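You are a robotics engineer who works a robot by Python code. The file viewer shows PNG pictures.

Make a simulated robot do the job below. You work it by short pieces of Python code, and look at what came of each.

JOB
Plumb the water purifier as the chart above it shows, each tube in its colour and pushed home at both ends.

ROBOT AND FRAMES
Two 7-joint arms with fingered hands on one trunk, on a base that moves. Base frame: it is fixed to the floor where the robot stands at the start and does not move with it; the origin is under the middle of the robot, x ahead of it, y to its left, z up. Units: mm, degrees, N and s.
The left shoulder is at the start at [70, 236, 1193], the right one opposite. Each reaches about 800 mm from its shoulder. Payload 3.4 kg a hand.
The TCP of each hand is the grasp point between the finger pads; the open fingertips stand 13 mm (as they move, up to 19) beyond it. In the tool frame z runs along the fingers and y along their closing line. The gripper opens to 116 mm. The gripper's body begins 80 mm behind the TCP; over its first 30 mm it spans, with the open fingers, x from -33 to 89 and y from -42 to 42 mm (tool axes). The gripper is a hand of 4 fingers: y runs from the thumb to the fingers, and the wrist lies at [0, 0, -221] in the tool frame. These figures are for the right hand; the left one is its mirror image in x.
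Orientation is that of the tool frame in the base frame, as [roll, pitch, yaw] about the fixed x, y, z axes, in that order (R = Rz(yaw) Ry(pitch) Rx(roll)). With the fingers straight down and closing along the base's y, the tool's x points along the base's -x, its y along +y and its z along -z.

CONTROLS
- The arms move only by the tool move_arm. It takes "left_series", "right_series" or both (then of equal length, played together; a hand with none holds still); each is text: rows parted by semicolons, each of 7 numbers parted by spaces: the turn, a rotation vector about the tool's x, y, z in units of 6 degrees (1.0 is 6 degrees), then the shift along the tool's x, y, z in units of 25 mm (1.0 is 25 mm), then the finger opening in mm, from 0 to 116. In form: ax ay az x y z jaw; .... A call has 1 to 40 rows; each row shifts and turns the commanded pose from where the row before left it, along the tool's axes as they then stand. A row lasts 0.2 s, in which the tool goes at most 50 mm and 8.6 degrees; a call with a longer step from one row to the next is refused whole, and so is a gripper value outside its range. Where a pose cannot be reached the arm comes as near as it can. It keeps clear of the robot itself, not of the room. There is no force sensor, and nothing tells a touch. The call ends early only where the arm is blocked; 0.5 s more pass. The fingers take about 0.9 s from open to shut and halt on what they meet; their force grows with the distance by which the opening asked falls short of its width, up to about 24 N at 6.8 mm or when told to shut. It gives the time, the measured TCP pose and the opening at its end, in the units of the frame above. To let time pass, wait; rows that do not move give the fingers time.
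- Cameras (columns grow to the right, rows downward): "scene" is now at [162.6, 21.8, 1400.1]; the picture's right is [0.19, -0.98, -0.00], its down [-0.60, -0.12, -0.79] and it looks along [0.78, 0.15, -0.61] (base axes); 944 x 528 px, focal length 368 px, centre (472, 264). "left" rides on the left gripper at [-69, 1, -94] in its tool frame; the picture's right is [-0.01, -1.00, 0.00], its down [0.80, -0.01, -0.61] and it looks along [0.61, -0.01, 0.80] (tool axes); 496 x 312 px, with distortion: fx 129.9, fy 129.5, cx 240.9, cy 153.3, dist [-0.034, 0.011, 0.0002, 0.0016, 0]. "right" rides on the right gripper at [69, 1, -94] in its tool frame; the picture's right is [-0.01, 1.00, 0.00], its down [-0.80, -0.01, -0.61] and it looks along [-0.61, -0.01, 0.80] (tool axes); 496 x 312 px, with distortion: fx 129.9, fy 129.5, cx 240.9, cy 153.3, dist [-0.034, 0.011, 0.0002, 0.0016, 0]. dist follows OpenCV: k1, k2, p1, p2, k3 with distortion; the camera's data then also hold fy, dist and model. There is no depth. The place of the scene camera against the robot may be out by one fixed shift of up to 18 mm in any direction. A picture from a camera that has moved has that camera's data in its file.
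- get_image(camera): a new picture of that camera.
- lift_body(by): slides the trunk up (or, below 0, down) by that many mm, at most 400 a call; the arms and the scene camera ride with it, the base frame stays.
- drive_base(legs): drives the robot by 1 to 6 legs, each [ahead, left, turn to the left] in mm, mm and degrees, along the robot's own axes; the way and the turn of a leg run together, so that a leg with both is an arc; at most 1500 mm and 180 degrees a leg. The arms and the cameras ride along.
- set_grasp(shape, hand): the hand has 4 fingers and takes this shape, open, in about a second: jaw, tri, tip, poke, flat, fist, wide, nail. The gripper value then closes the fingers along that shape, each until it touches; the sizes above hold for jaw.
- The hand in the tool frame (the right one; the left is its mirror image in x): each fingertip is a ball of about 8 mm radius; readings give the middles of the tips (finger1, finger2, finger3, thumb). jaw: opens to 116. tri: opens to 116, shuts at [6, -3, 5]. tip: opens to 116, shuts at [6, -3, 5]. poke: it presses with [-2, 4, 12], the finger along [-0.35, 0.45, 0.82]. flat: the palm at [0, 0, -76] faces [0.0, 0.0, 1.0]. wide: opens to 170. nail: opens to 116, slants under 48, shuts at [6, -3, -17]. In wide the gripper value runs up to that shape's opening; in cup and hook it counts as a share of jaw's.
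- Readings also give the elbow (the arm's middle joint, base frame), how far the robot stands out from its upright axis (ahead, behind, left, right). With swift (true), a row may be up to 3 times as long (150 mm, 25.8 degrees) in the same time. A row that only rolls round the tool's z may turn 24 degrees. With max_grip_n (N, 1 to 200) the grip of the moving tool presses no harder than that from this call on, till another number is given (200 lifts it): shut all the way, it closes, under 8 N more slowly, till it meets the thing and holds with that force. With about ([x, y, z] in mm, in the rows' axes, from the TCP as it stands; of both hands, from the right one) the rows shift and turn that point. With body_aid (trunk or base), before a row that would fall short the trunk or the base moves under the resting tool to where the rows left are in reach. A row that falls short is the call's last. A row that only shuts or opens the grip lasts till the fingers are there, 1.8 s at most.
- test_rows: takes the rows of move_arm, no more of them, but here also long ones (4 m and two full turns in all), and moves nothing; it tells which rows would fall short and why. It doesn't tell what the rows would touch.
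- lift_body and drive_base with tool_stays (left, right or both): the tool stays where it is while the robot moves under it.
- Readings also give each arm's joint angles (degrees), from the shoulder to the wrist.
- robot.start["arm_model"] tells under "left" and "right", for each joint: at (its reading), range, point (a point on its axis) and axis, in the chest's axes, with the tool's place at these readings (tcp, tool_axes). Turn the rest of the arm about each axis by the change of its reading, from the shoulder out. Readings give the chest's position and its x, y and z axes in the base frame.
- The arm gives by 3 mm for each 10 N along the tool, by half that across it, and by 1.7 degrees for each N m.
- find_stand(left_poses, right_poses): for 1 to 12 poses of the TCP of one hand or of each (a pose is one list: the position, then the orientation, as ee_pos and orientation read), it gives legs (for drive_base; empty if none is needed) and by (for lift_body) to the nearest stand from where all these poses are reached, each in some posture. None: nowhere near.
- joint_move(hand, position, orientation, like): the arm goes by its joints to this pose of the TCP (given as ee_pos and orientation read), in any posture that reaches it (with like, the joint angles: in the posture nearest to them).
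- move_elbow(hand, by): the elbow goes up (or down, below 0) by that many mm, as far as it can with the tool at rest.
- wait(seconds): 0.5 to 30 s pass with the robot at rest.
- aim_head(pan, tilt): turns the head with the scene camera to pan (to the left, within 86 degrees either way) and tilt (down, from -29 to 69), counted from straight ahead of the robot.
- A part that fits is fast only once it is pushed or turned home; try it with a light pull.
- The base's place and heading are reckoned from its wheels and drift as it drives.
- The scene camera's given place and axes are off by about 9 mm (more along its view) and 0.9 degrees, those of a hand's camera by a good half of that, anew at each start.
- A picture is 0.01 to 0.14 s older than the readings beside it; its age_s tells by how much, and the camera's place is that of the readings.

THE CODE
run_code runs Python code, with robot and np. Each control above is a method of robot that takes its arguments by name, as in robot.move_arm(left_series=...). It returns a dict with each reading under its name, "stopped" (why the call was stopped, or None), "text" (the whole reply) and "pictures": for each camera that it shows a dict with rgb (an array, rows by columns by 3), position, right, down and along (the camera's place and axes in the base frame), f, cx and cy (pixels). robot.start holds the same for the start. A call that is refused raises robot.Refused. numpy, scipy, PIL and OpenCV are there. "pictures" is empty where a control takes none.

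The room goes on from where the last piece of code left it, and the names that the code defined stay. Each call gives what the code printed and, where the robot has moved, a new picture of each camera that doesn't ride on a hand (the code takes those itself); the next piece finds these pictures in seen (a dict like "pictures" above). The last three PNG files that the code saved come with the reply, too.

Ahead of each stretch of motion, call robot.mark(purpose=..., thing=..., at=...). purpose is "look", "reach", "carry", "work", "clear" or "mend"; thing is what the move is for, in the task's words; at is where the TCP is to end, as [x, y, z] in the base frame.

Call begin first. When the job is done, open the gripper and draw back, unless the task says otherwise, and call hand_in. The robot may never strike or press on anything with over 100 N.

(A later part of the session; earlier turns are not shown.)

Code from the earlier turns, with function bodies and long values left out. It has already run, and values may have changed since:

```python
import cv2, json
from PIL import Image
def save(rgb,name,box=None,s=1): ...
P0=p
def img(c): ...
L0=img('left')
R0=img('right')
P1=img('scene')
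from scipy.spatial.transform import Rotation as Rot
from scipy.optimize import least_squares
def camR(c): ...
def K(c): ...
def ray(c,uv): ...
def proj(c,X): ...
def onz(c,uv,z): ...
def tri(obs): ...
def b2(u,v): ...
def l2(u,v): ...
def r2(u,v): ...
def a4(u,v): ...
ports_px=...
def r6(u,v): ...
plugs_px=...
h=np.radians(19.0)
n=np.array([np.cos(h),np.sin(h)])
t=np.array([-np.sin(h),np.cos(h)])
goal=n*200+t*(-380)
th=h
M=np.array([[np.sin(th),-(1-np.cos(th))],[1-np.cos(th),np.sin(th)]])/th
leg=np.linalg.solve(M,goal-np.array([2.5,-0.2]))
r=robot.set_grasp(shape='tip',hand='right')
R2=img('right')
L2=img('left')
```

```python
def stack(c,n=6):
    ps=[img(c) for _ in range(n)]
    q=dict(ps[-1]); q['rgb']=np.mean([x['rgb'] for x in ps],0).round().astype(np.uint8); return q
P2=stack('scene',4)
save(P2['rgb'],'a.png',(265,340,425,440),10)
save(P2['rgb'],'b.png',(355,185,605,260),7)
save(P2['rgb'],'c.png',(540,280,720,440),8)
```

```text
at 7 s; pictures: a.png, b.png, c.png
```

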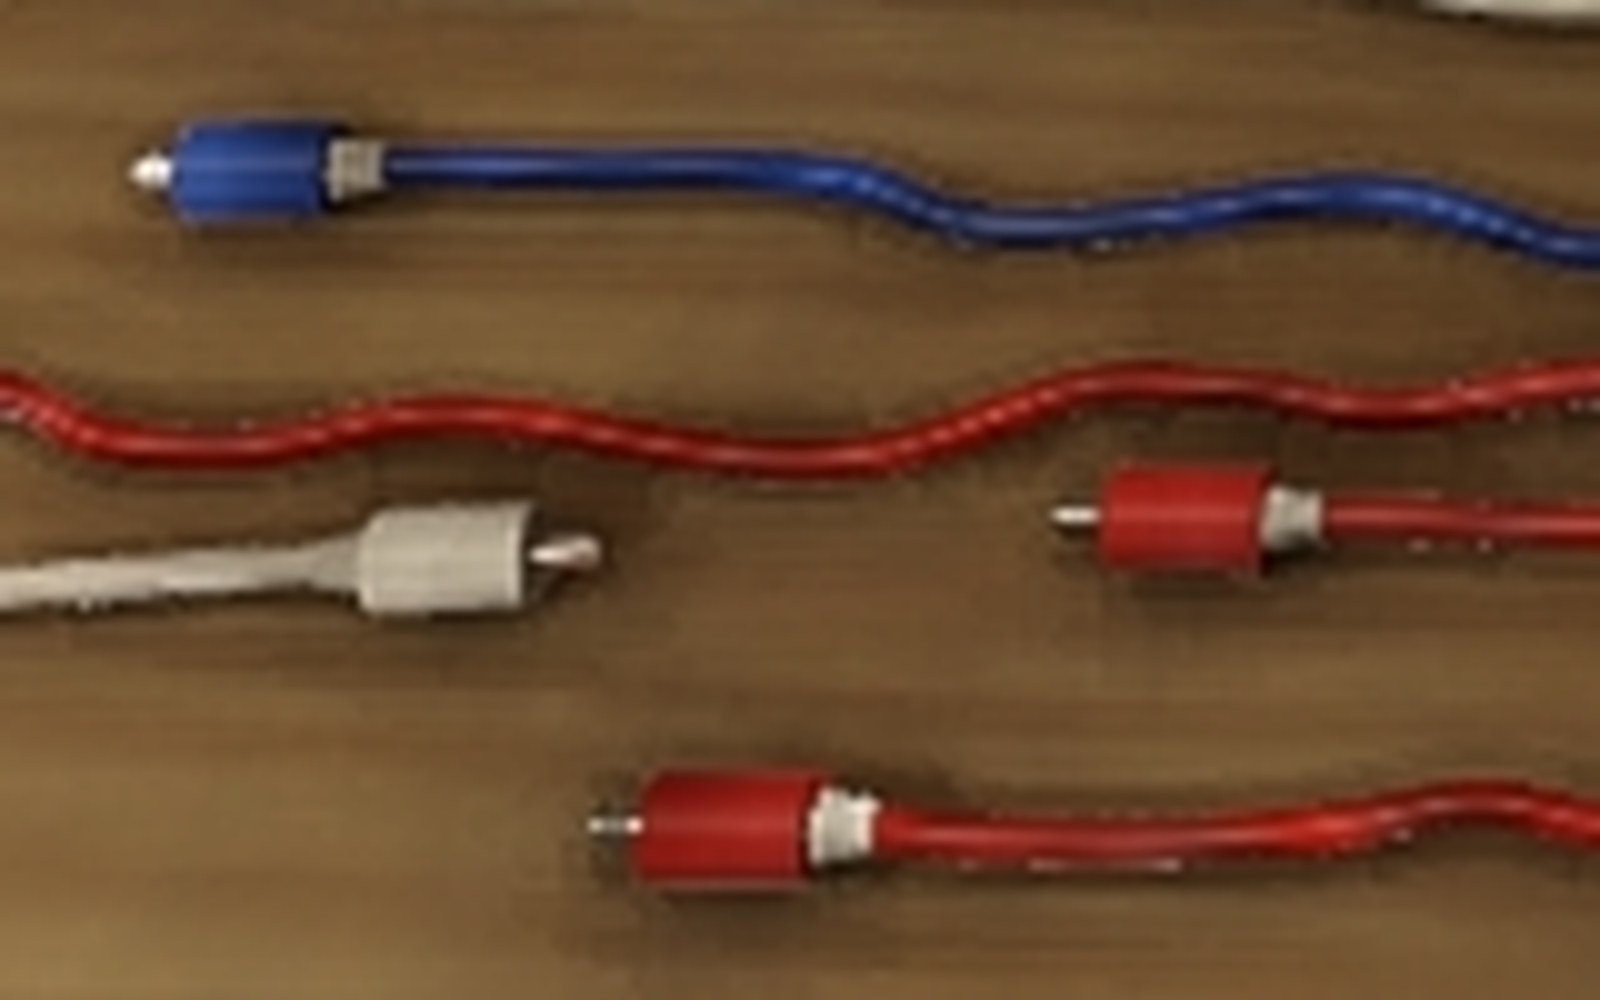

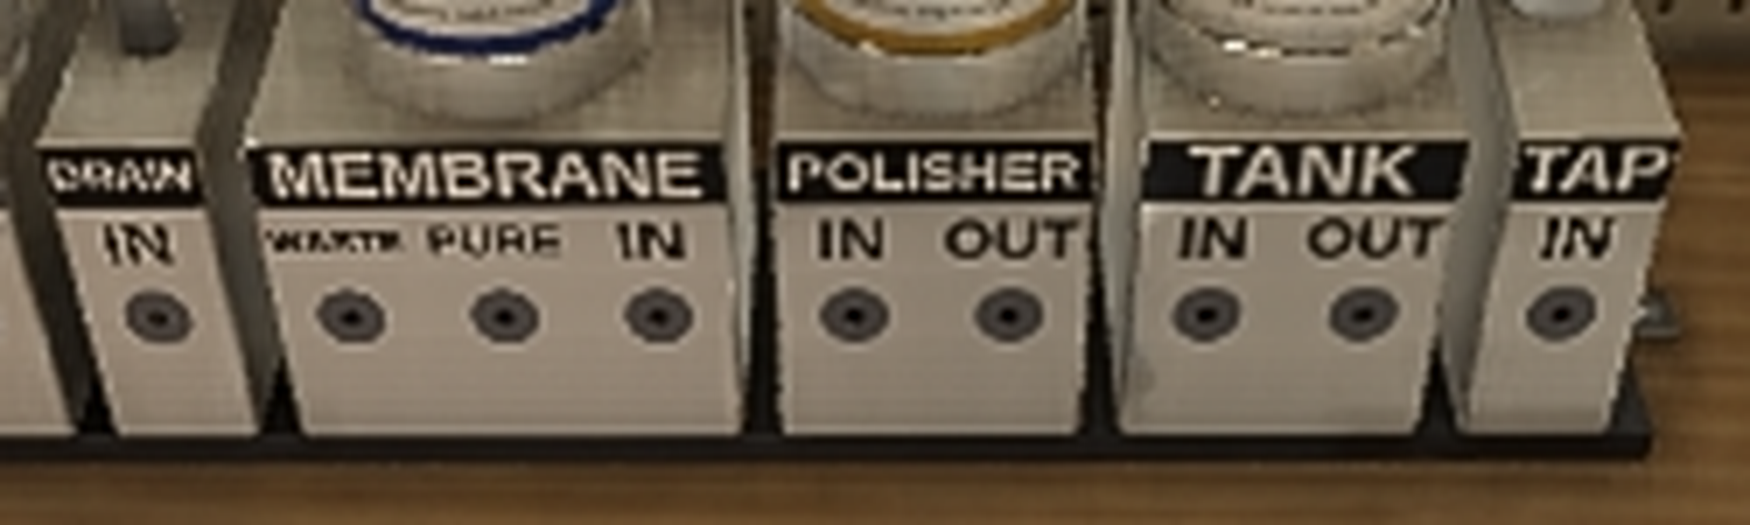

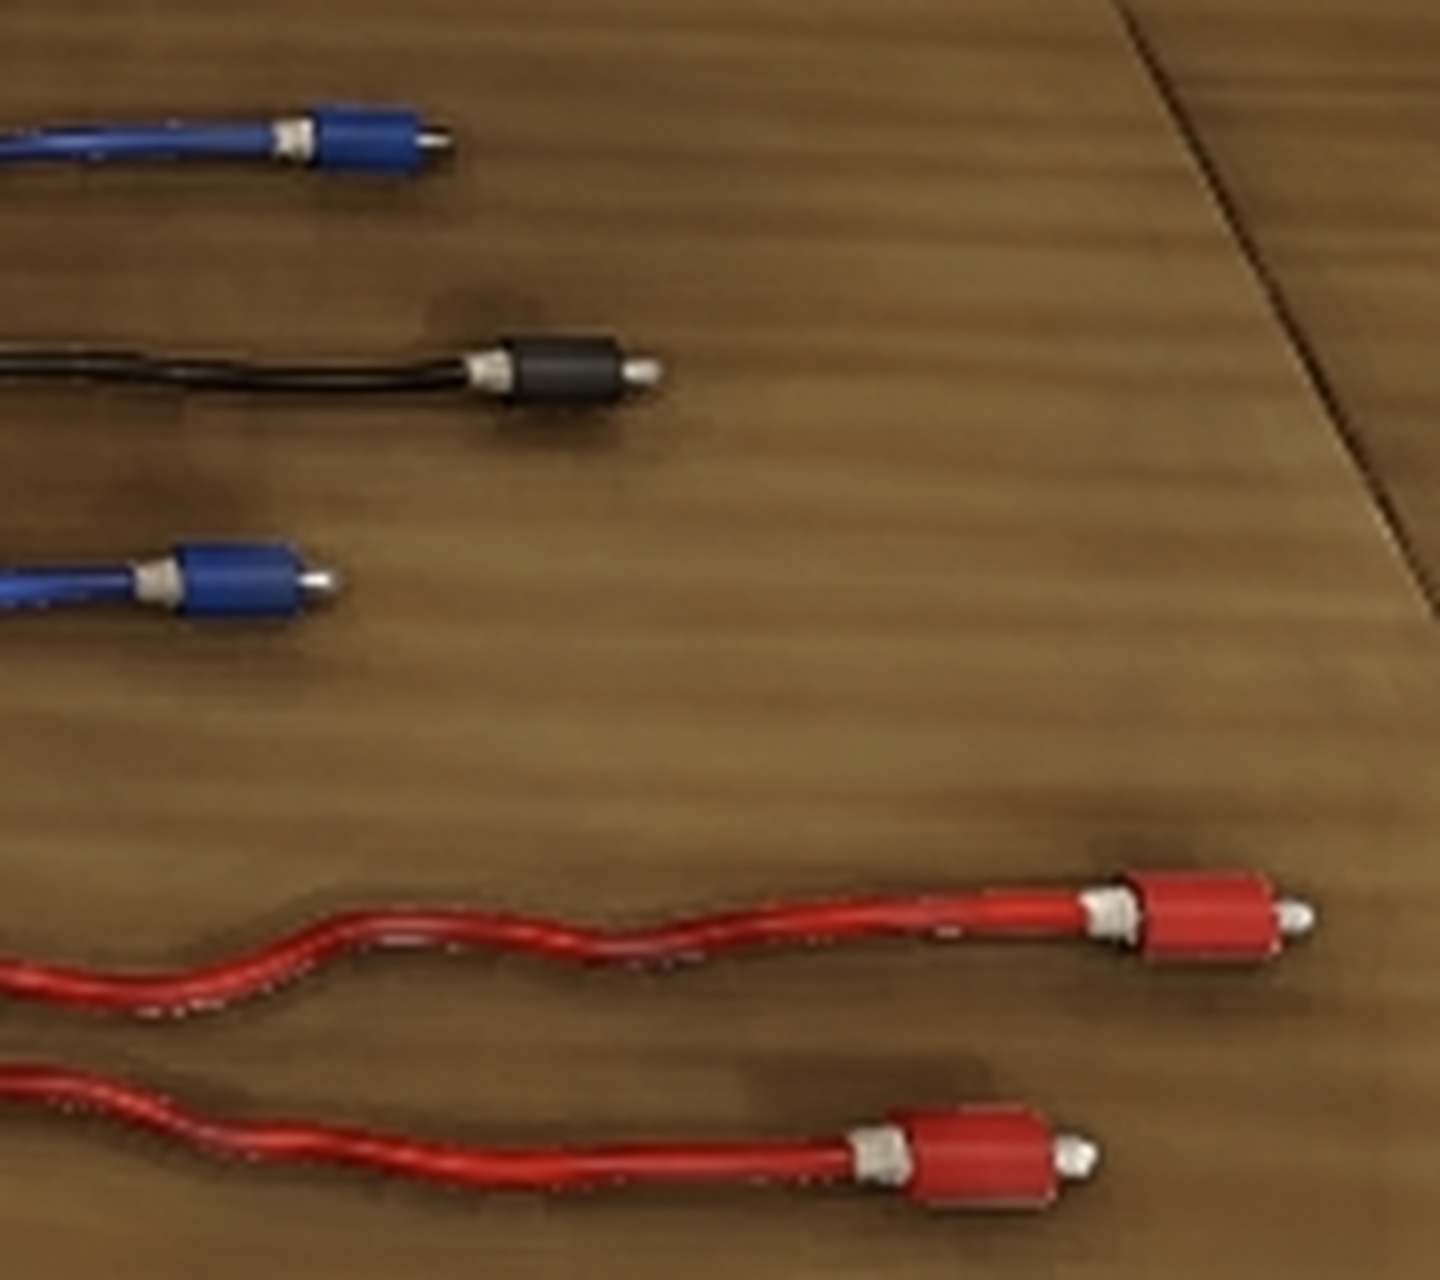

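```python
AM=robot.start['arm_model']
def fk(side,q,pts=False):
    m=AM[side]; R=np.eye(3); T=np.zeros(3); P=[]
    for i in range(7):
        a=np.array(m['axis'][i]); a=a/np.linalg.norm(a); p=np.array(m['point'][i])
        P.append(R@p+T)
        Ri=Rot.from_rotvec(a*np.radians(q[i]-m['at'][i])).as_matrix()
        T=T+R@(p-Ri@p); R=R@Ri
    out=(R@np.array(m['tcp'])+T, R@np.array(m['tool_axes']).T)
    return out+(np.array(P),) if pts else out
def ik(side,pos,Rm,q0,w=0.02):
    rg=np.array(AM[side]['range'])
    def f(q):
        p,R=fk(side,q); return np.r_[p-pos,Rot.from_matrix(R@Rm.T).as_rotvec()*300,w*(q-q0)]
    s=least_squares(f,np.clip(q0,rg[:,0]+1,rg[:,1]-1),bounds=(rg[:,0],rg[:,1]))
    return s.x,np.linalg.norm(s.fun[:6])
def Rz(d): return Rot.from_euler('z',d,degrees=True).as_matrix()
def Ry(d): return Rot.from_euler('y',d,degrees=True).as_matrix()
def Rx(d): return Rot.from_euler('x',d,degrees=True).as_matrix()
D0=np.diag([-1.,1,-1])
def handR(side,yaw,tilt,cam):
    # plug points along heading yaw; fingers lean forward by tilt; cam 'rear' or 'front'
    flip=(side=='right')!=(cam=='rear')
    return Rz(yaw)@Ry(-tilt)@D0@(Rz(180) if flip else np.eye(3))
for s in ('left','right'):
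    p_,R_,P_=fk(s,r[s+'_joint angles'],True); print(P_, np.linalg.norm(P_[3]-P_[1]),np.linalg.norm(P_[5]-P_[3]))
rng=np.random.default_rng(0)
def sols(side,pos,Rm,N=12):
    rg=np.array(AM[side]['range']); out=[]
    for i in range(N):
        q,e=ik(side,pos,Rm,rng.uniform(rg[:,0],rg[:,1])*0.6+rg.mean(1)*0.4,0.002)
        if e<1: out.append(q)
    return out
for cam,tilt in (('rear',0),('rear',20),('front',20),('front',40)):
    for name,pos,yaw in (('pick',[600,-230,-350],-90),('picknear',[400,-230,-350],-90),('ins',[710,-100,-280],0)):
        S=sols('right',np.array(pos),handR('right',yaw,tilt,cam))
        print(cam,tilt,name,len(S))
        for q in S[:4]: print('    ',q.round(), fk('right',q,True)[2][3].round())
```

```text
[[ 67.   168.9    0.3 ]
 [ 67.   235.8    0.3 ]
 [119.27 283.62  41.8 ]
 [257.22 372.11 144.79]
 [342.93 356.04 196.31]
 [506.9  267.57 285.02]
 [507.23 267.55 230.02]] 275.02692558749646 304.8477933895525
[[  67.   -169.5     0.2 ]
 [  67.   -236.4     0.2 ]
 [  86.52 -281.7    65.79]
 [ 152.17 -368.29  225.98]
 [ 226.96 -314.35  267.87]
 [ 368.17 -169.12  307.29]
 [ 368.45 -169.01  252.29]] 275.00047246021484 304.85650765859026
rear 0 pick 9
     [ 80.  25. -99.  49.  92. -74.  25.] [ 322. -327.  -48.]
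     [  90.  -23.  123.   49. -113.  -66.  -21.] [ 328. -152.  -15.]
     [  90.  -23.  123.   49. -113.  -66.  -21.] [ 328. -152.  -15.]
     [  73.   25.  -83.   49. -101.   80. -156.] [ 317. -327.  -71.]
rear 0 picknear 5
     [  23.   47.  -36.  116.   52. -102.   44.] [ 169. -423. -174.]
     [  12.   28.  -18.  116.   33. -115.   29.] [ 144. -356. -235.]
     [  83.   60. -107.  116.   77.  -72.   58.] [ 226. -459.  -26.]
     [  57.   60.  -77.  116. -111.   83. -125.] [ 205. -460.  -81.]
rear 0 ins 0
rear 20 pick 8
     [ 67.  13. -71.  43.  47. -93.  29.] [ 323. -272.  -95.]
     [ 53.  -4. -13.  43. -12. -99.   9.] [ 301. -212. -143.]
     [ 52.  -4. -12.  43. -13. -99.   9.] [ 300. -210. -143.]
     [ 72.  14. -84.  43.  60. -89.  31.] [ 328. -276.  -78.]
rear 20 picknear 9
     [ 74.  47. -98. 112.  65. -95.  69.] [ 266. -416.  -62.]
     [ 115.   24. -147.  112.  -88.   60. -104.] [ 309. -335.   86.]
     [  37.   40.  -55.  112.   41. -115.   53.] [ 214. -394. -170.]
     [   5.  -17.   -5.  112.  -41. -115.  -12.] [ 118. -155. -257.]
rear 20 ins 0
front 20 pick 9
     [ 52.  -8.  -2.  43. 156.  98.   5.] [ 298. -195. -143.]
     [  54.    2.  -26.   43.    3. -100. -166.] [ 305. -231. -137.]
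     [  84.   13. -113.   43.  -94.   80.   34.] [ 337. -270.  -40.]
     [  93.    5. -144.   43.  -63.   69.   32.] [ 342. -243.   -6.]
front 20 picknear 9
     [   4.  -23.   -2.  112.  -47. -111.  164.] [ 115. -129. -248.]
     [   5.  -19.   -4.  112.  -43. -114.  167.] [ 117. -146. -255.]
     [  37.   40.  -55.  112. -139.  115.   53.] [ 214. -394. -170.]
     [  47.   44.  -68.  112. -131.  109.   59.] [ 232. -409. -137.]
front 20 ins 0
front 40 pick 0
front 40 picknear 9
     [  67.   33.  -96.  102. -125.  115.   72.] [ 291. -361.  -99.]
     [  2. -23. -11. 102. 115. 107.  -8.] [ 105. -125. -248.]
     [  5. -13. -17. 102. 125. 115.  -3.] [ 117. -168. -261.]
     [   2.  -23.  -11.  102.  -65. -107.  172.] [ 105. -125. -248.]
front 40 ins 10
     [  56.    7.  -46.   59. -162.   66.  -53.] [ 305. -251. -137.]
     [  72.   16.  -79.   59. -139.   58.  -38.] [ 326. -283.  -79.]
     [ 46. -23.   9.  59. -26. -64.  95.] [ 268. -134. -157.]
     [  58.   10.  -53.   59. -157.   65.  -50.] [ 309. -261. -127.]
at 7 s; pictures: none, as the robot has not moved
```

```python
robot.mark(purpose="reach",thing="blue tube",at=[715,-330,1277])
r=robot.move_arm(right_series="0 0 0 0 0 0 32")
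print(r['text'])
R3=img('right')
save(R3['rgb'],'a.png',None,3)
```

```text
t: 9.8
left_ee_pos: [701.9, 127.8, 1253.5]
left_orientation: [-180.0, -0.1, -160.7]
left_width: 116.0
left_shape: jaw
left_fingertips: [[-18.7, 65.8, 4.7], [18.4, 65.5, 4.9], [18.2, -65.7, 4.2], [-18.9, -65.5, 5.0]]
left_joint angles: [128.3, 35.6, -100.3, 61.7, -67.8, 115.2, -61.6]
left_elbow: [429.4, 141.6, 1336.3]
right_ee_pos: [715.2, -330.4, 1278.2]
right_orientation: [179.9, 0.1, -160.7]
right_width: 31.6
right_shape: tip
right_fingertips: [[18.7, 24.5, 4.6], [-19.2, 24.2, 4.5], [-19.5, -24.0, 5.0], [19.0, -23.9, 3.9]]
right_joint angles: [-16.5, 146.4, 52.8, 94.3, -33.9, 100.8, 135.9]
right_elbow: [572.1, -588.9, 1418.8]
right joints allow a turn about the tool's z of: [30.0, -320.0]
trunk travel left (down, up): [-700.0, 240.0]
robot x, y, heading: [302.3, -293.5, 19.2]
stands out: [610.0, 263.0, 440.0, 445.0]
chest position: [307.1, -293.7, 1194.1]
chest axes: [[0.9438, 0.3304, -0.0025], [-0.3304, 0.9438, -0.0002], [0.0023, 0.001, 1.0]]
head pan, tilt: [0.0, 45.0]
at 10 s; pictures: scene, a.png
```

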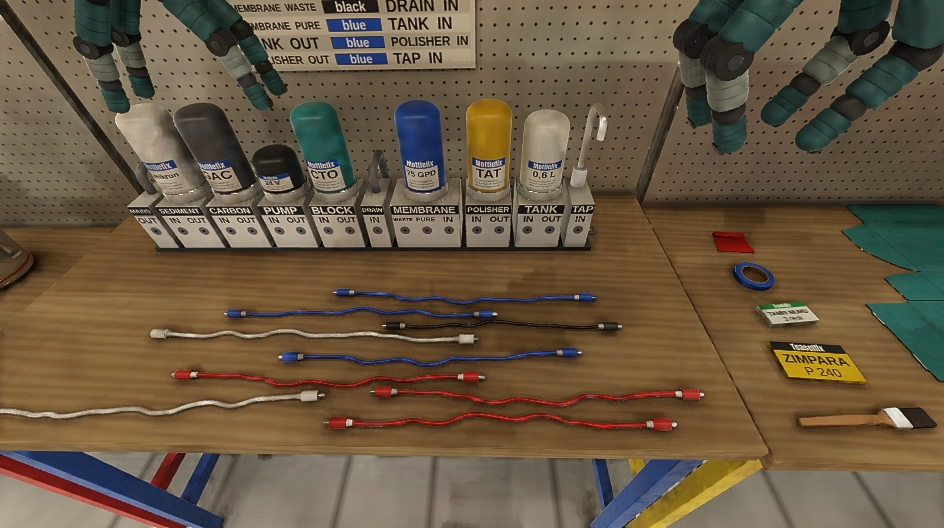

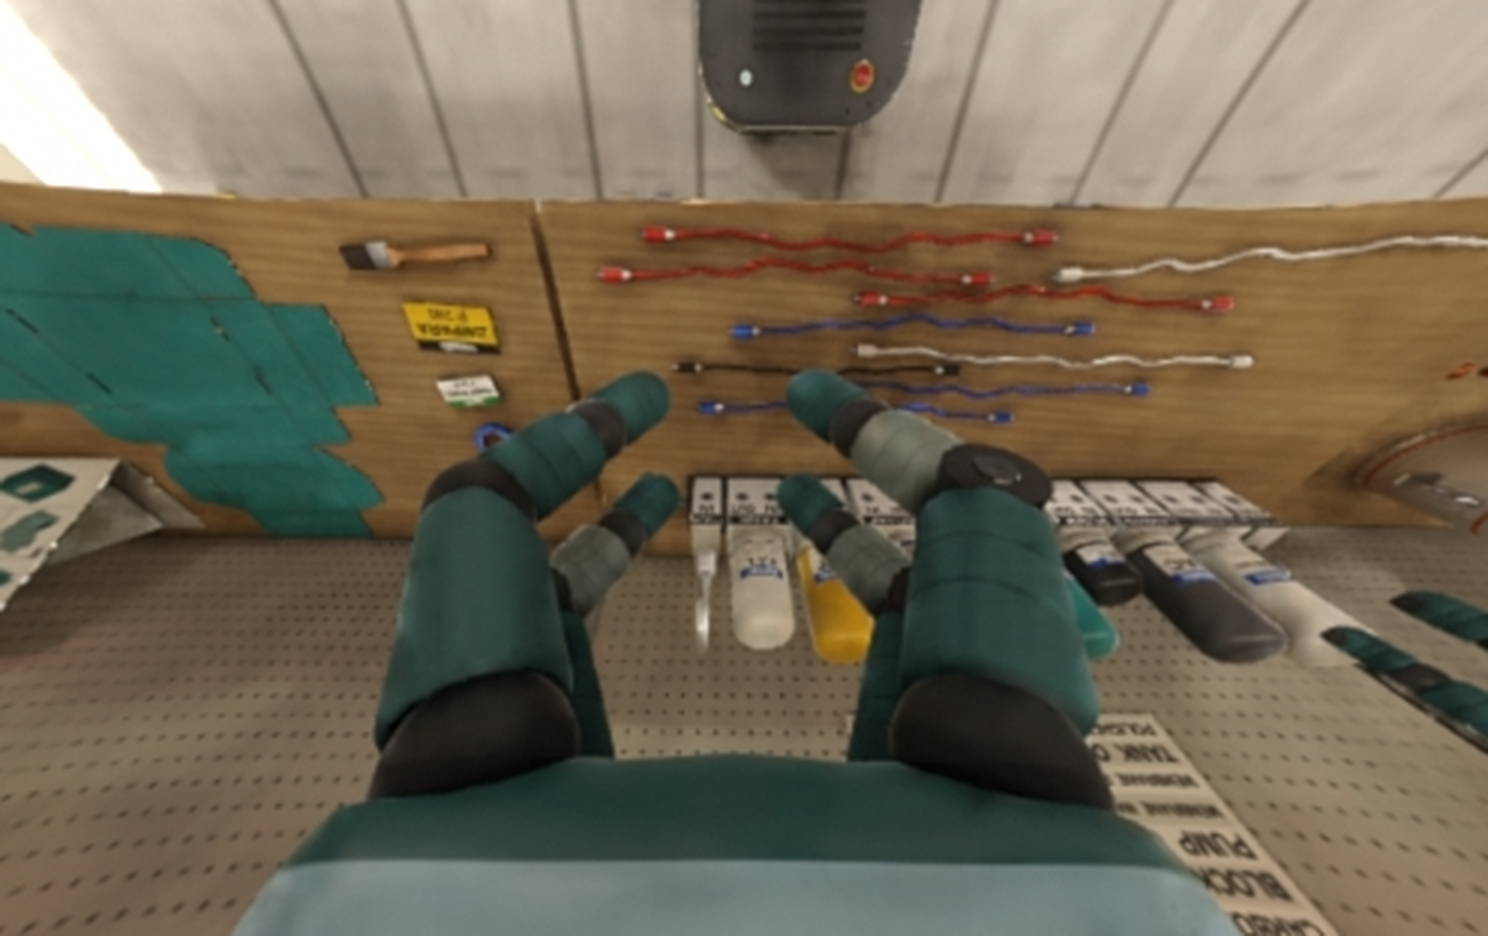

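```python
ST=r
def pose(r,s): return np.array(r[s+'_ee_pos'],float), Rot.from_euler('xyz',r[s+'_orientation'],degrees=True).as_matrix()
def shot(c,n=3):
    rs=[robot.get_image(camera=c) for _ in range(n)]
    q=dict(rs[-1]['pictures'][c]); q['rgb']=np.mean([x['pictures'][c]['rgb'] for x in rs],0).round().astype(np.uint8)
    q['r']={k:v for k,v in rs[-1].items() if k not in('pictures','text')}; q['name']=c
    return q
R3=shot('right'); L3=shot('left')
print(R3['r'].keys())
for s,c in (('right',R3),('left',L3)):
    p_,R_=pose(ST,s); print(s,(c['position']-p_)@R_, '\n',np.array2string(R_.T@camR(c),precision=4))
def zoom(rgb,box,s,gain=1.0,gamma=1.0):
    a=rgb[box[1]:box[3],box[0]:box[2]].astype(np.float32)/255
    a=np.clip(a*gain,0,1)**gamma
    return (np.clip(cv2.resize(a,None,fx=s,fy=s,interpolation=cv2.INTER_CUBIC),0,1)*255).astype(np.uint8)
def dots(im,box,s,pts,col=(255,255,0),rad=1):
    for u,v in np.atleast_2d(pts):
        if np.isfinite(u) and abs(u)<5000 and abs(v)<5000: cv2.circle(im,(int(round(((u-box[0]+.5)*s-.5)*4)),int(round(((v-box[1]+.5)*s-.5)*4))),rad*4,col,-1,cv2.LINE_AA,2)
def ballout(c,X,rad,n=40):
    d=X-c['position']; L=np.linalg.norm(d); d=d/L; a=np.cross(d,[0.3,0.2,1]); a/=np.linalg.norm(a); b=np.cross(d,a)
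    th=np.linspace(0,2*np.pi,n,endpoint=False); s=rad/L
    return proj(c,c['position']+100*(d*np.sqrt(1-s*s)+s*(np.outer(np.cos(th),a)+np.outer(np.sin(th),b))))
for s,c,nm,box in (('right',R3,'a.png',(170,105,320,200)),('left',L3,'b.png',(120,100,370,200))):
    p_,R_=pose(ST,s); sc=10 if s=='right' else 7; im=zoom(c['rgb'],box,sc,1.2,0.6)
    for f in ST[s+'_fingertips']: dots(im,box,sc,ballout(c,p_+R_@f,8))
    Image.fromarray(im).save(nm)
```

```text
dict_keys(['stopped', 'taken'])
right [ 70.04   2.4  -95.12] 
 [[-0.0116 -0.7957 -0.6056]
 [ 0.9999 -0.009  -0.0074]
 [ 0.0004 -0.6057  0.7957]]
left [-67.79   1.63 -95.22] 
 [[-0.0101  0.7938  0.6081]
 [-0.9999 -0.0086 -0.0054]
 [ 0.0009 -0.6081  0.7939]]
at 10 s; pictures: a.png, b.png
```

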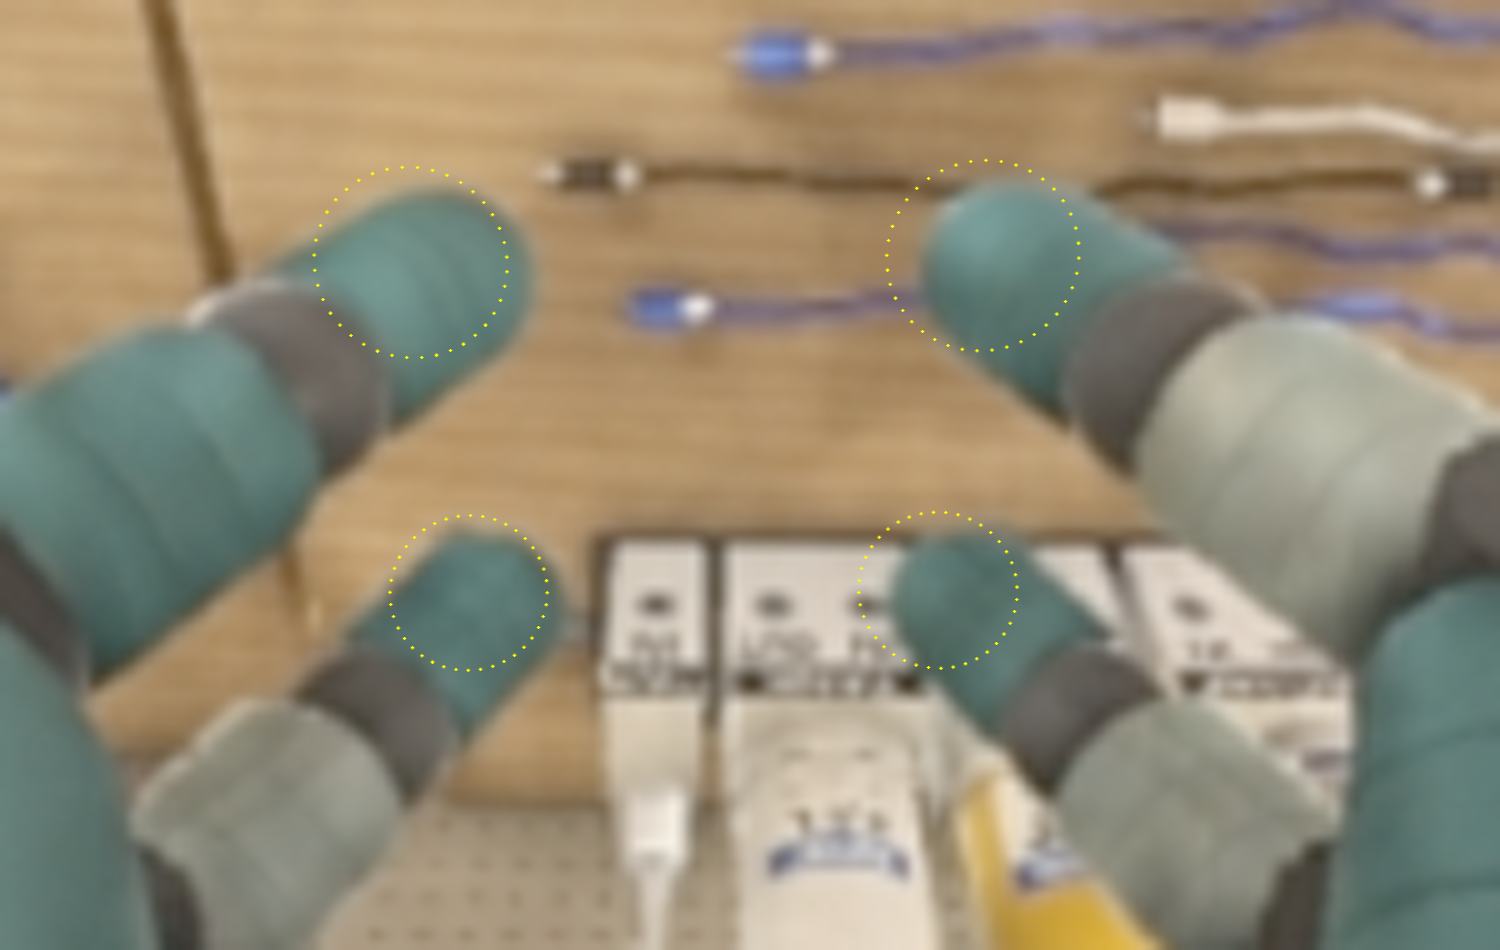

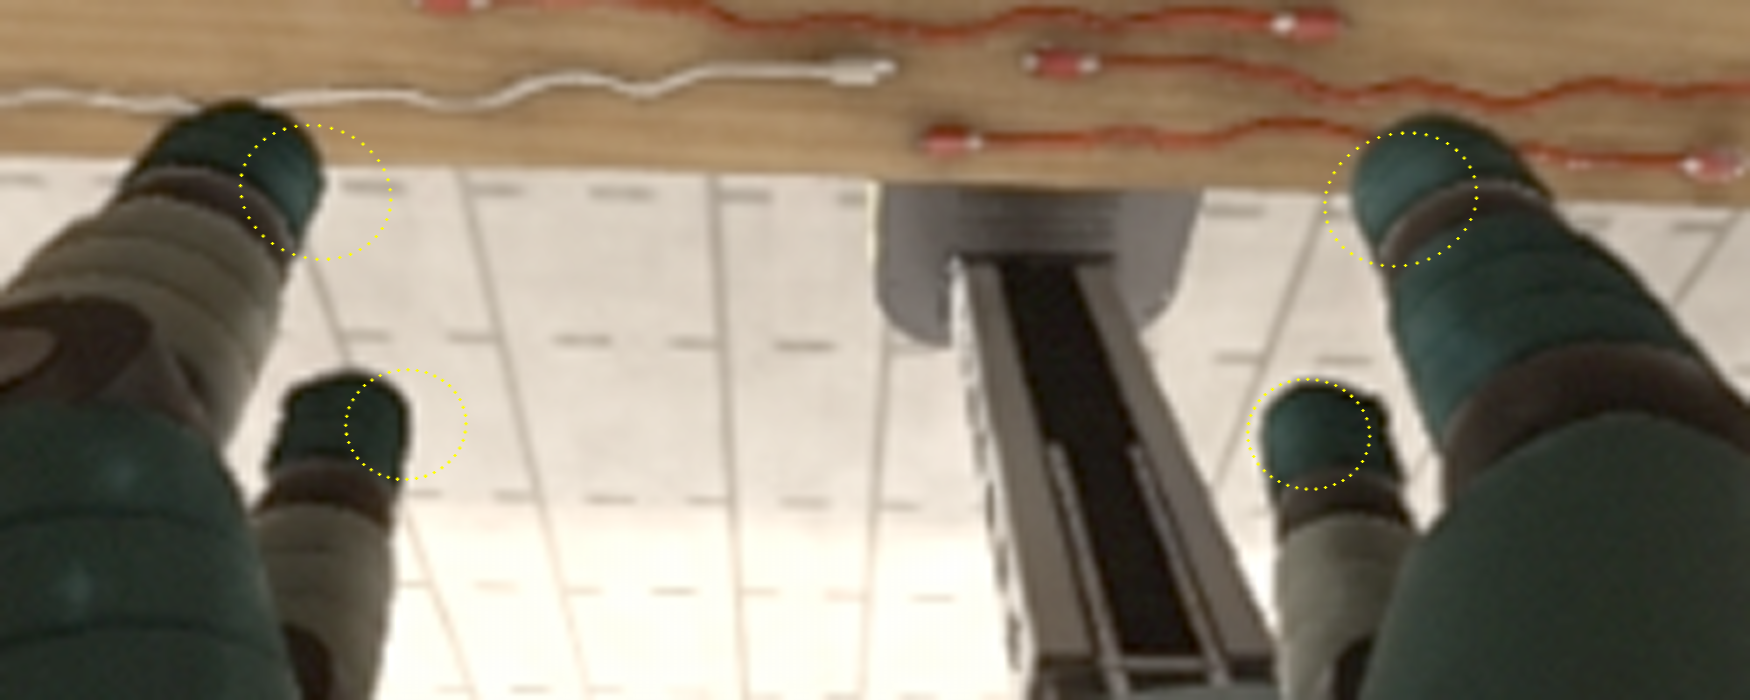

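```python
def gray(c): return c['rgb'].astype(np.float32).mean(2)
def blob(score,uv,rx,ry,it=4,thr=0.5):
    # centroid of the high-score blob near uv (sub-pixel)
    S=8; u,v=uv
    for _ in range(it):
        xs=u+np.linspace(-rx,rx,int(2*rx*S)+1); ys=v+np.linspace(-ry,ry,int(2*ry*S)+1)
        X,Y=np.meshgrid(xs,ys); a=cv2.remap(score.astype(np.float32),X.astype(np.float32),Y.astype(np.float32),cv2.INTER_CUBIC)
        m=((X-u)/rx)**2+((Y-v)/ry)**2<=1
        lo,hi=np.percentile(a[m],10),np.percentile(a[m],90)
        w=np.clip((a-(lo+thr*(hi-lo)))/(0.2*(hi-lo)+1e-6)+.5,0,1)*m
        u,v=(w*X).sum()/w.sum(),(w*Y).sum()/w.sum()
    return np.array([u,v])
PORT0=np.array([onz(P0,ports_px[i],900) for i in range(18)])
ports_P2=[(157.0,231.0),(186,231),(207,231),(233.5,231),(255,231),(281,230.6),(302,230.5),(329,230.4),(351,230.3),(377.3,229.9),(404.8,229.8),(426.7,229.7),(448.7,229.6),(476.7,229.5),(498.8,229.4),(527,229.4),(549.3,229.4),(577.6,229.4)]
ports_P2=[blob(-gray(P2),x,6,5) for x in ports_P2]
ports_P0=[blob(-gray(P0),x,5.5,4.8) for x in ports_px]
box=(130,210,610,250); im=zoom(P2['rgb'],box,4); dots(im,box,4,ports_P2,(255,0,0),2)
box=(280,205,670,260); im2=zoom(P0['rgb'],box,4.9); dots(im2,box,4.9,ports_P0,(255,0,0),2)
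Image.fromarray(np.vstack([im[:,:1900],im2[:,:1900]])).save('a.png')
PLUG0={k+'LR'[i]:onz(P0,b2(*v[i]),843) for k,v in plugs_px.items() for i in (0,1)}
def colscore(c,k):
    a=c['rgb'].astype(np.float32)
    if k=='r': return (a[...,0]-1.6*a[...,1])
    if k=='b': return a[...,2]-a[...,0]
    if k=='w': return a[...,2]
    if k=='k': return -a[...,0]
box=(170,60,440,150); im=zoom(R3['rgb'],box,7); dots(im,box,7,proj(R3,np.array(list(PLUG0.values()))),(255,255,0),3); Image.fromarray(im).save('b.png')
box=(90,25,420,135); im=zoom(L3['rgb'],box,5.8,1.3); dots(im,box,5.8,proj(L3,np.array(list(PLUG0.values()))),(255,255,0),3); Image.fromarray(im).save('c.png')
print({k:proj(P2,v) for k,v in PLUG0.items()})
```

```text
{'wAL': array([-48.17, 408.89]), 'wAR': array([321.86, 391.62]), 'wBL': array([165.8 , 330.28]), 'wBR': array([478.29, 335.58]), 'rAL': array([350.28, 417.94]), 'rAR': array([678.66, 419.73]), 'rBL': array([395.69, 387.46]), 'rBR': array([706.04, 390.03]), 'rCL': array([191.6 , 370.66]), 'rCR': array([484.48, 373.22]), 'bAL': array([300.31, 353.36]), 'bAR': array([583.24, 348.93]), 'bBL': array([241.8, 310.5]), 'bBR': array([496.83, 310.85]), 'bCL': array([350.48, 289.44]), 'bCR': array([596.74, 294.9 ]), 'kL': array([401.51, 322.6 ]), 'kR': array([623.03, 323.27])}
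at 10 s; pictures: a.png, b.png, c.png
```

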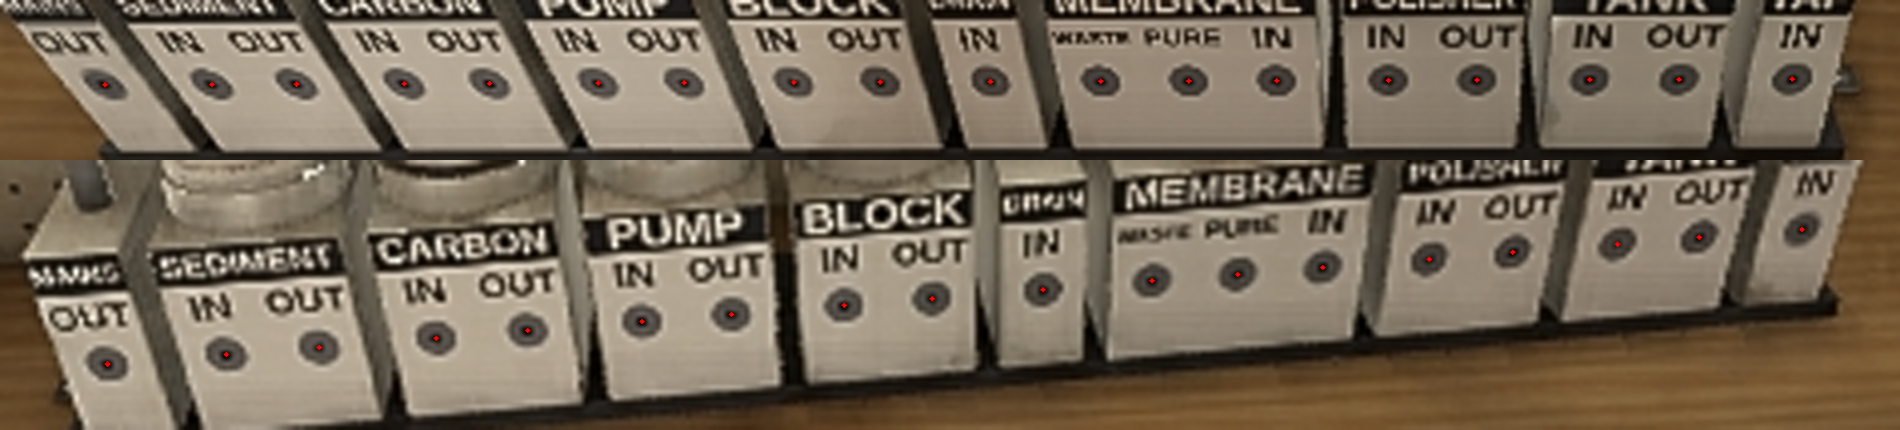

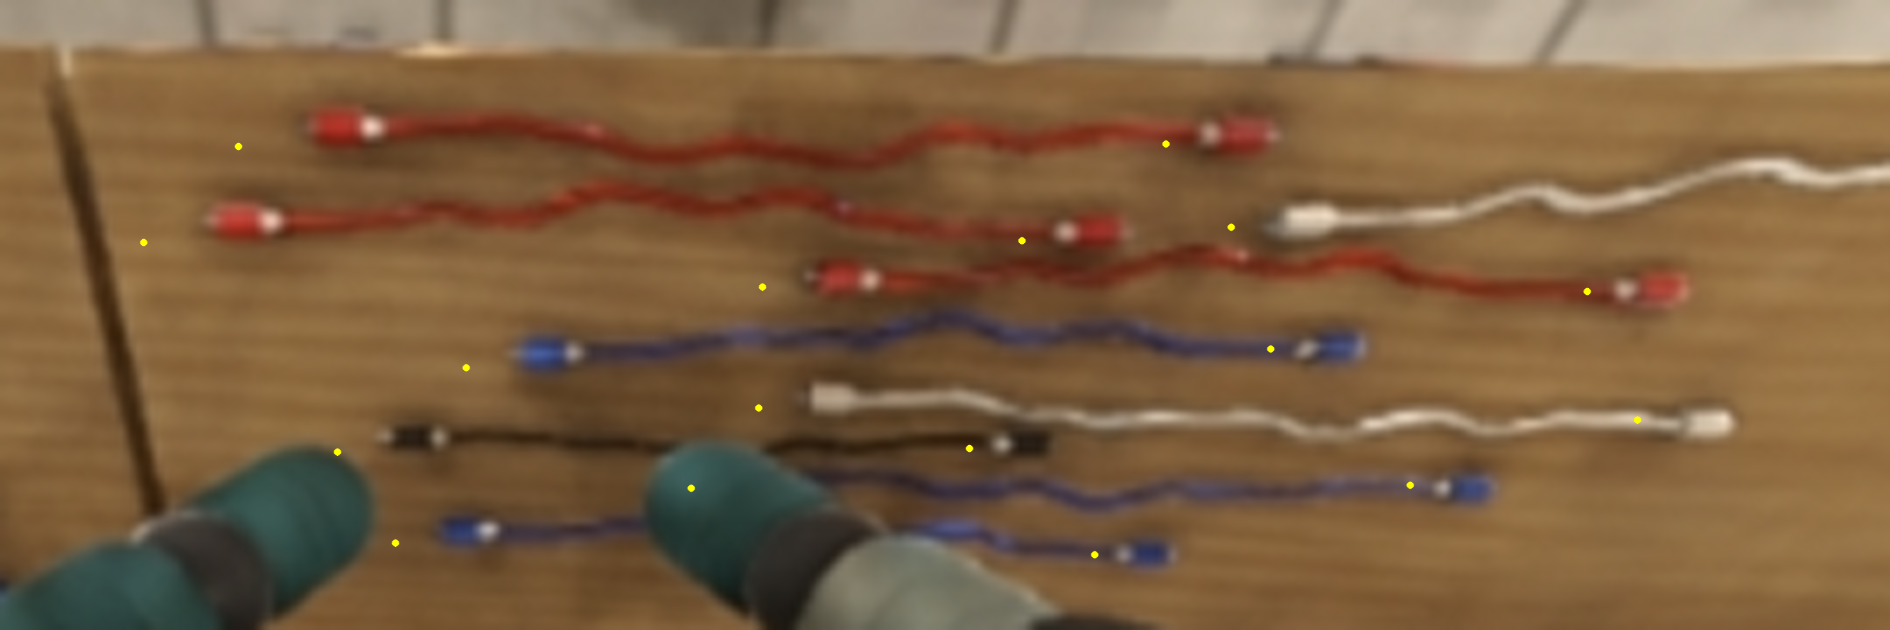

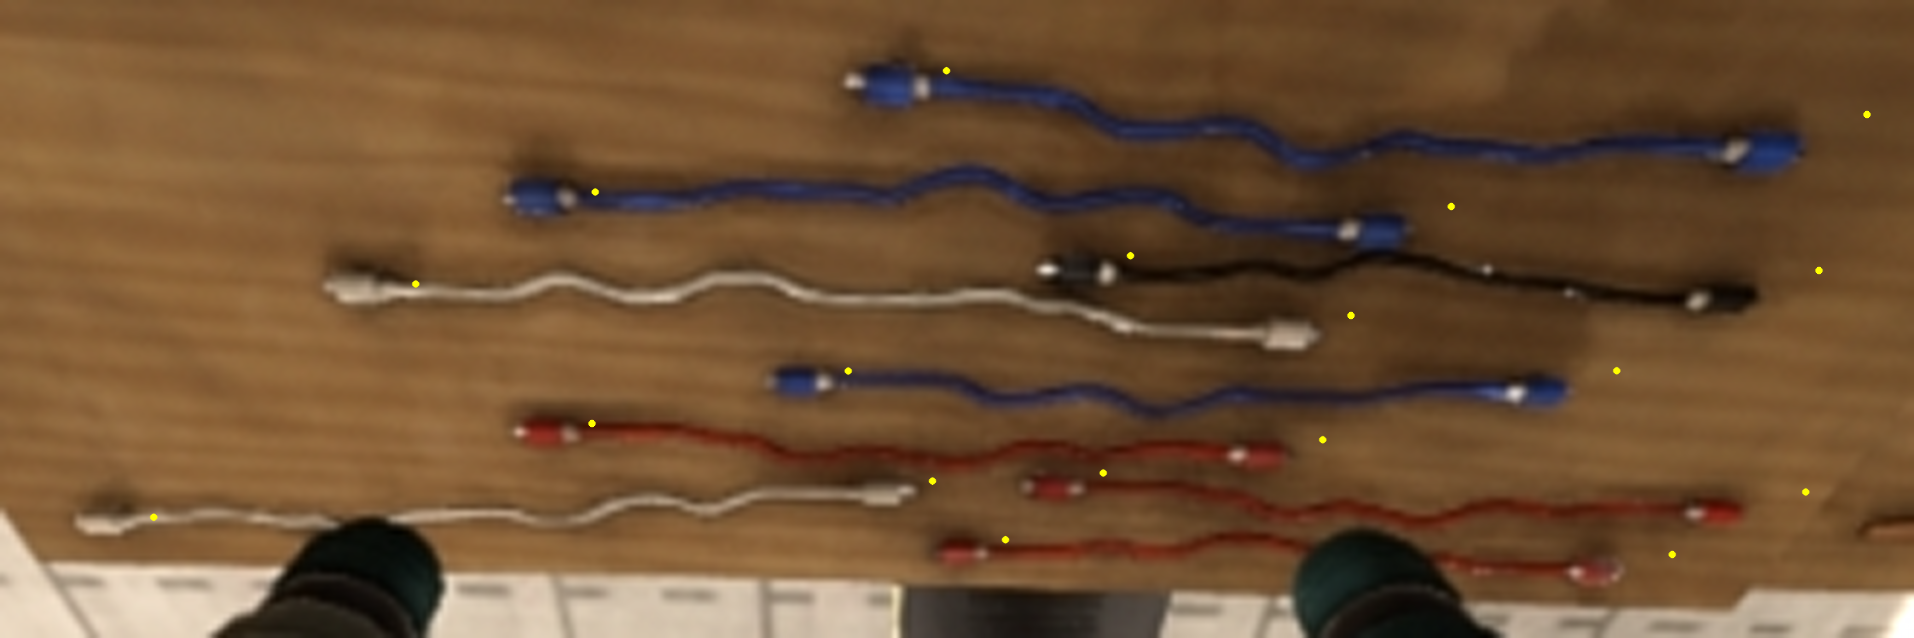

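```python
def unz(box,s,u,v): return np.array([box[0]+(u+.5)/s-.5,box[1]+(v+.5)/s-.5])
OBS=[]  # (view, id, uv, sigma)
VIEWS={}
def addview(name,c,cam,stand): VIEWS[name]=(c,cam,stand)
addview('P0',P0,'scene',0); addview('L0',L0,'left',0); addview('R0',R0,'right',0)
addview('P2',P2,'scene',1); addview('L3',L3,'left',1); addview('R3',R3,'right',1)
for i in range(18): OBS+= [('P0',i,ports_P0[i],.25),('P2',i,ports_P2[i],.25)]
for i,uv in {0:(1293,378),1:(1217,393),9:(748,488),10:(689,499),11:(643,508),12:(598,517),13:(543,527),14:(500,536),15:(447,546),16:(407,553),17:(358,562)}.items(): OBS.append(('R0',i,blob(-gray(R0),r6(*uv),2.4,2.4),.3))
for i,uv in {17:(657,604),16:(773,605),11:None,10:(1190,608)}.items():
    if uv and i!=10: OBS.append(('R3',i,blob(-gray(R3),unz((170,105),10,*uv),3,2.4),.3))
for k,v in plugs_px.items():
    for i in (0,1): OBS.append(('P0',k+'LR'[i],np.array(b2(*v[i])),.5))
for k,uv in {'wAL':(318,217),'wBL':(388,73),'rCL':(463,114),'wAR':(611,87),'rAL':(647,105),'bAL':(567,42)}.items(): OBS.append(('L0',k,np.array(l2(*uv)),.7))
for k,uv in {'rAL':(674,143),'wAR':(753,168),'rCL':(1050,126),'wBL':(1157,180),'rBL':(614,214),'bAL':(828,216),'rCR':(462,281),'rAR':(143,295),'bAR':(313,358),'wBR':(496,335),'bBR':(478,380),'bCR':(315,447)}.items(): OBS.append(('R0',k,np.array(r6(*uv)),.4))
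for k,uv in {'rAR':(337,127),'rAL':(1245,134),'rBR':(238,221),'rBL':(1098,231),'wAR':(1308,219),'rCR':(839,278),'rCL':(1660,288),'bAR':(542,353),'bAL':(1338,347),'wBR':(832,398),'wBL':(1707,423),'kR':(410,437),'kL':(1029,443),'bBL':(1470,488),'bCR':(460,530),'bCL':(1150,553)}.items(): OBS.append(('R3',k,unz((170,60),7,*uv),.35))
for k,uv in {'bCL':(888,87),'bCR':(1771,151),'bBL':(537,198),'bBR':(1381,232),'kL':(1078,271),'kR':(1731,298),'wBL':(357,289),'wBR':(1288,334),'bAL':(797,382),'bAR':(1545,393),'rCL':(544,433),'rCR':(1264,456),'rBL':(1052,488),'rBR':(1721,513),'wAL':(100,522),'wAR':(880,493),'rAL':(959,552),'rAR':(1597,571)}.items(): OBS.append(('L3',k,unz((90,25),5.8,*uv),.35))
pl2={'bAL':unz((265,340),10,257,170),'wAR':unz((265,340),10,443,558),'rBL':unz((265,340),10,1186,516),'rAL':unz((265,340),10,727,826),'bCR':unz((540,280),8,365,140),'kR':unz((540,280),8,564,371),'bAR':unz((540,280),8,238,580),'rBR':unz((540,280),8,1203,915),'rAR':unz((540,280),8,977,1156)}
for k,uv in {'bCL':(342.5,292),'bBL':(233,313.5),'bBR':(486,314.5),'wBL':(159,333.5),'wBR':(466,339),'rCL':(182,375),'rCR':(471,377),'kL':(394.5,326)}.items(): pl2[k]=blob(colscore(P2,k[0]),uv,10,7,thr=.55)
for k,uv in pl2.items(): OBS.append(('P2',k,uv,.4))
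box=(140,280,510,390); im=zoom(P2['rgb'],box,5); dots(im,box,5,list(pl2.values()),(255,255,0),2); Image.fromarray(im).save('a.png')
# fingertip balls in the hand cameras: (view, tool point, uv)
TIPS=[]
for f,uv in zip(ST['right_fingertips'],[(1017,277),(968,608),(487,610),(438,283)]): TIPS.append(('right',np.array(f),unz((170,105),10,*uv),.4))
for f,uv in zip(ST['left_fingertips'],[(247,168),(349,427),(1323,434),(1428,180)]): TIPS.append(('left',np.array(f),unz((120,100),7,*uv),1.0))
CAM0={'right':(np.array([69.,1,-94]),Rot.from_matrix(np.array([[-0.0116,-0.7957,-0.6056],[0.9999,-0.009,-0.0074],[0.0004,-0.6057,0.7957]])).as_matrix()),
      'left':(np.array([-69.,1,-94]),Rot.from_matrix(np.array([[-0.0101,0.7938,0.6081],[-0.9999,-0.0086,-0.0054],[0.0009,-0.6081,0.7939]])).as_matrix())}
def mk(c,pos,R):
    q={k:v for k,v in c.items()}; q['position']=pos; q['right'],q['down'],q['along']=R.T; return q
def corr(c,e,st=None):
    R=camR(c); pos=c['position']+R@e[:3]; R=R@Rot.from_rotvec(np.radians(e[3:6])).as_matrix()
    if st is not None:
        c0=np.array([600.,0,0]); Z=Rz(st[2]); pos=Z@(pos-c0)+c0+[st[0],st[1],0]; R=Z@R
    return mk(c,pos,R)
def toolcam(s,e): return corr(mk(R3,*CAM0[s]),e)
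PK=list(PLUG0)
def unpack(x):
    E={'scene':x[0:6],'left':x[6:12],'right':x[12:18]}; st={0:x[18:21],1:np.zeros(3)}
    hd,dp,zp,zt=x[21:25]; ts=x[25:43]; nn=np.array([np.cos(np.radians(hd)),np.sin(np.radians(hd)),0]); tt=np.array([-nn[1],nn[0],0])
    X={i:nn*dp+tt*ts[i]+[0,0,zp] for i in range(18)}
    for j,k in enumerate(PK): X[k]=np.r_[x[43+2*j:45+2*j],zt]
    return E,st,X
def res(x):
    E,st,X=unpack(x); C={n:corr(c,E[cam],st[s]) for n,(c,cam,s) in VIEWS.items()}
    o=[]
    for n in C:
        ob=[q for q in OBS if q[0]==n]
        o.append(((proj(C[n],np.array([X[q[1]] for q in ob]))-np.array([q[2] for q in ob]))/np.array([q[3] for q in ob])[:,None]).ravel())
    for s,f,uv,sg in TIPS: o.append((proj(toolcam(s,E[s]),f)-uv)/sg)
    o+=[E['scene']/[10,10,12,.6,.6,.6],E['left']/[3,3,4,.35,.35,.35],E['right']/[3,3,4,.35,.35,.35],st[0]/[20,20,1.5]]
    return np.concatenate(o)
x0=np.r_[np.zeros(21),19,940,900,843,PORT0[:,:2]@t,np.array([PLUG0[k][:2] for k in PK]).ravel()]
sol=least_squares(res,x0,loss='soft_l1',f_scale=2,x_scale='jac')
E,st,X=unpack(sol.x); print(E,st,sol.x[21:25],np.diff(sol.x[25:43]),np.sqrt(np.mean(sol.fun**2)))
cov=np.linalg.inv(sol.jac.T@sol.jac); print(np.sqrt(np.diag(cov))[:25])
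print(sol.fun[-21-16:-21])
```

```text
{'scene': array([-3.95, 10.57, -0.49,  0.37, -0.87,  0.56]), 'left': array([ 0.84,  1.57,  9.26, -0.31,  0.43, -0.23]), 'right': array([-1.13, -0.65,  0.12,  0.68, -0.02, -0.5 ])} {0: array([-7.69,  6.95,  0.16]), 1: array([0., 0., 0.])} [ 18.56 930.97 896.33 848.41] [-57.12 -45.   -57.27 -45.19 -57.24 -45.2  -57.37 -45.28 -57.44 -57.34 -45.4  -45.4  -57.48 -45.37 -57.61 -45.4  -57.54] 0.5746715261889157
[1.13 1.46 0.85 0.11 0.12 0.1  0.53 0.61 0.66 0.2  0.11 0.12 0.29 0.33 0.72 0.11 0.11 0.11 1.04 0.98 0.05 0.15 2.07 1.86 1.82]
[-0.02 -0.04 -0.99  1.27  0.67  0.42  0.43 -1.07 -0.14  0.05  0.69 -0.75 -0.15  0.25 -0.06  0.38]
at 10 s; pictures: a.png
```

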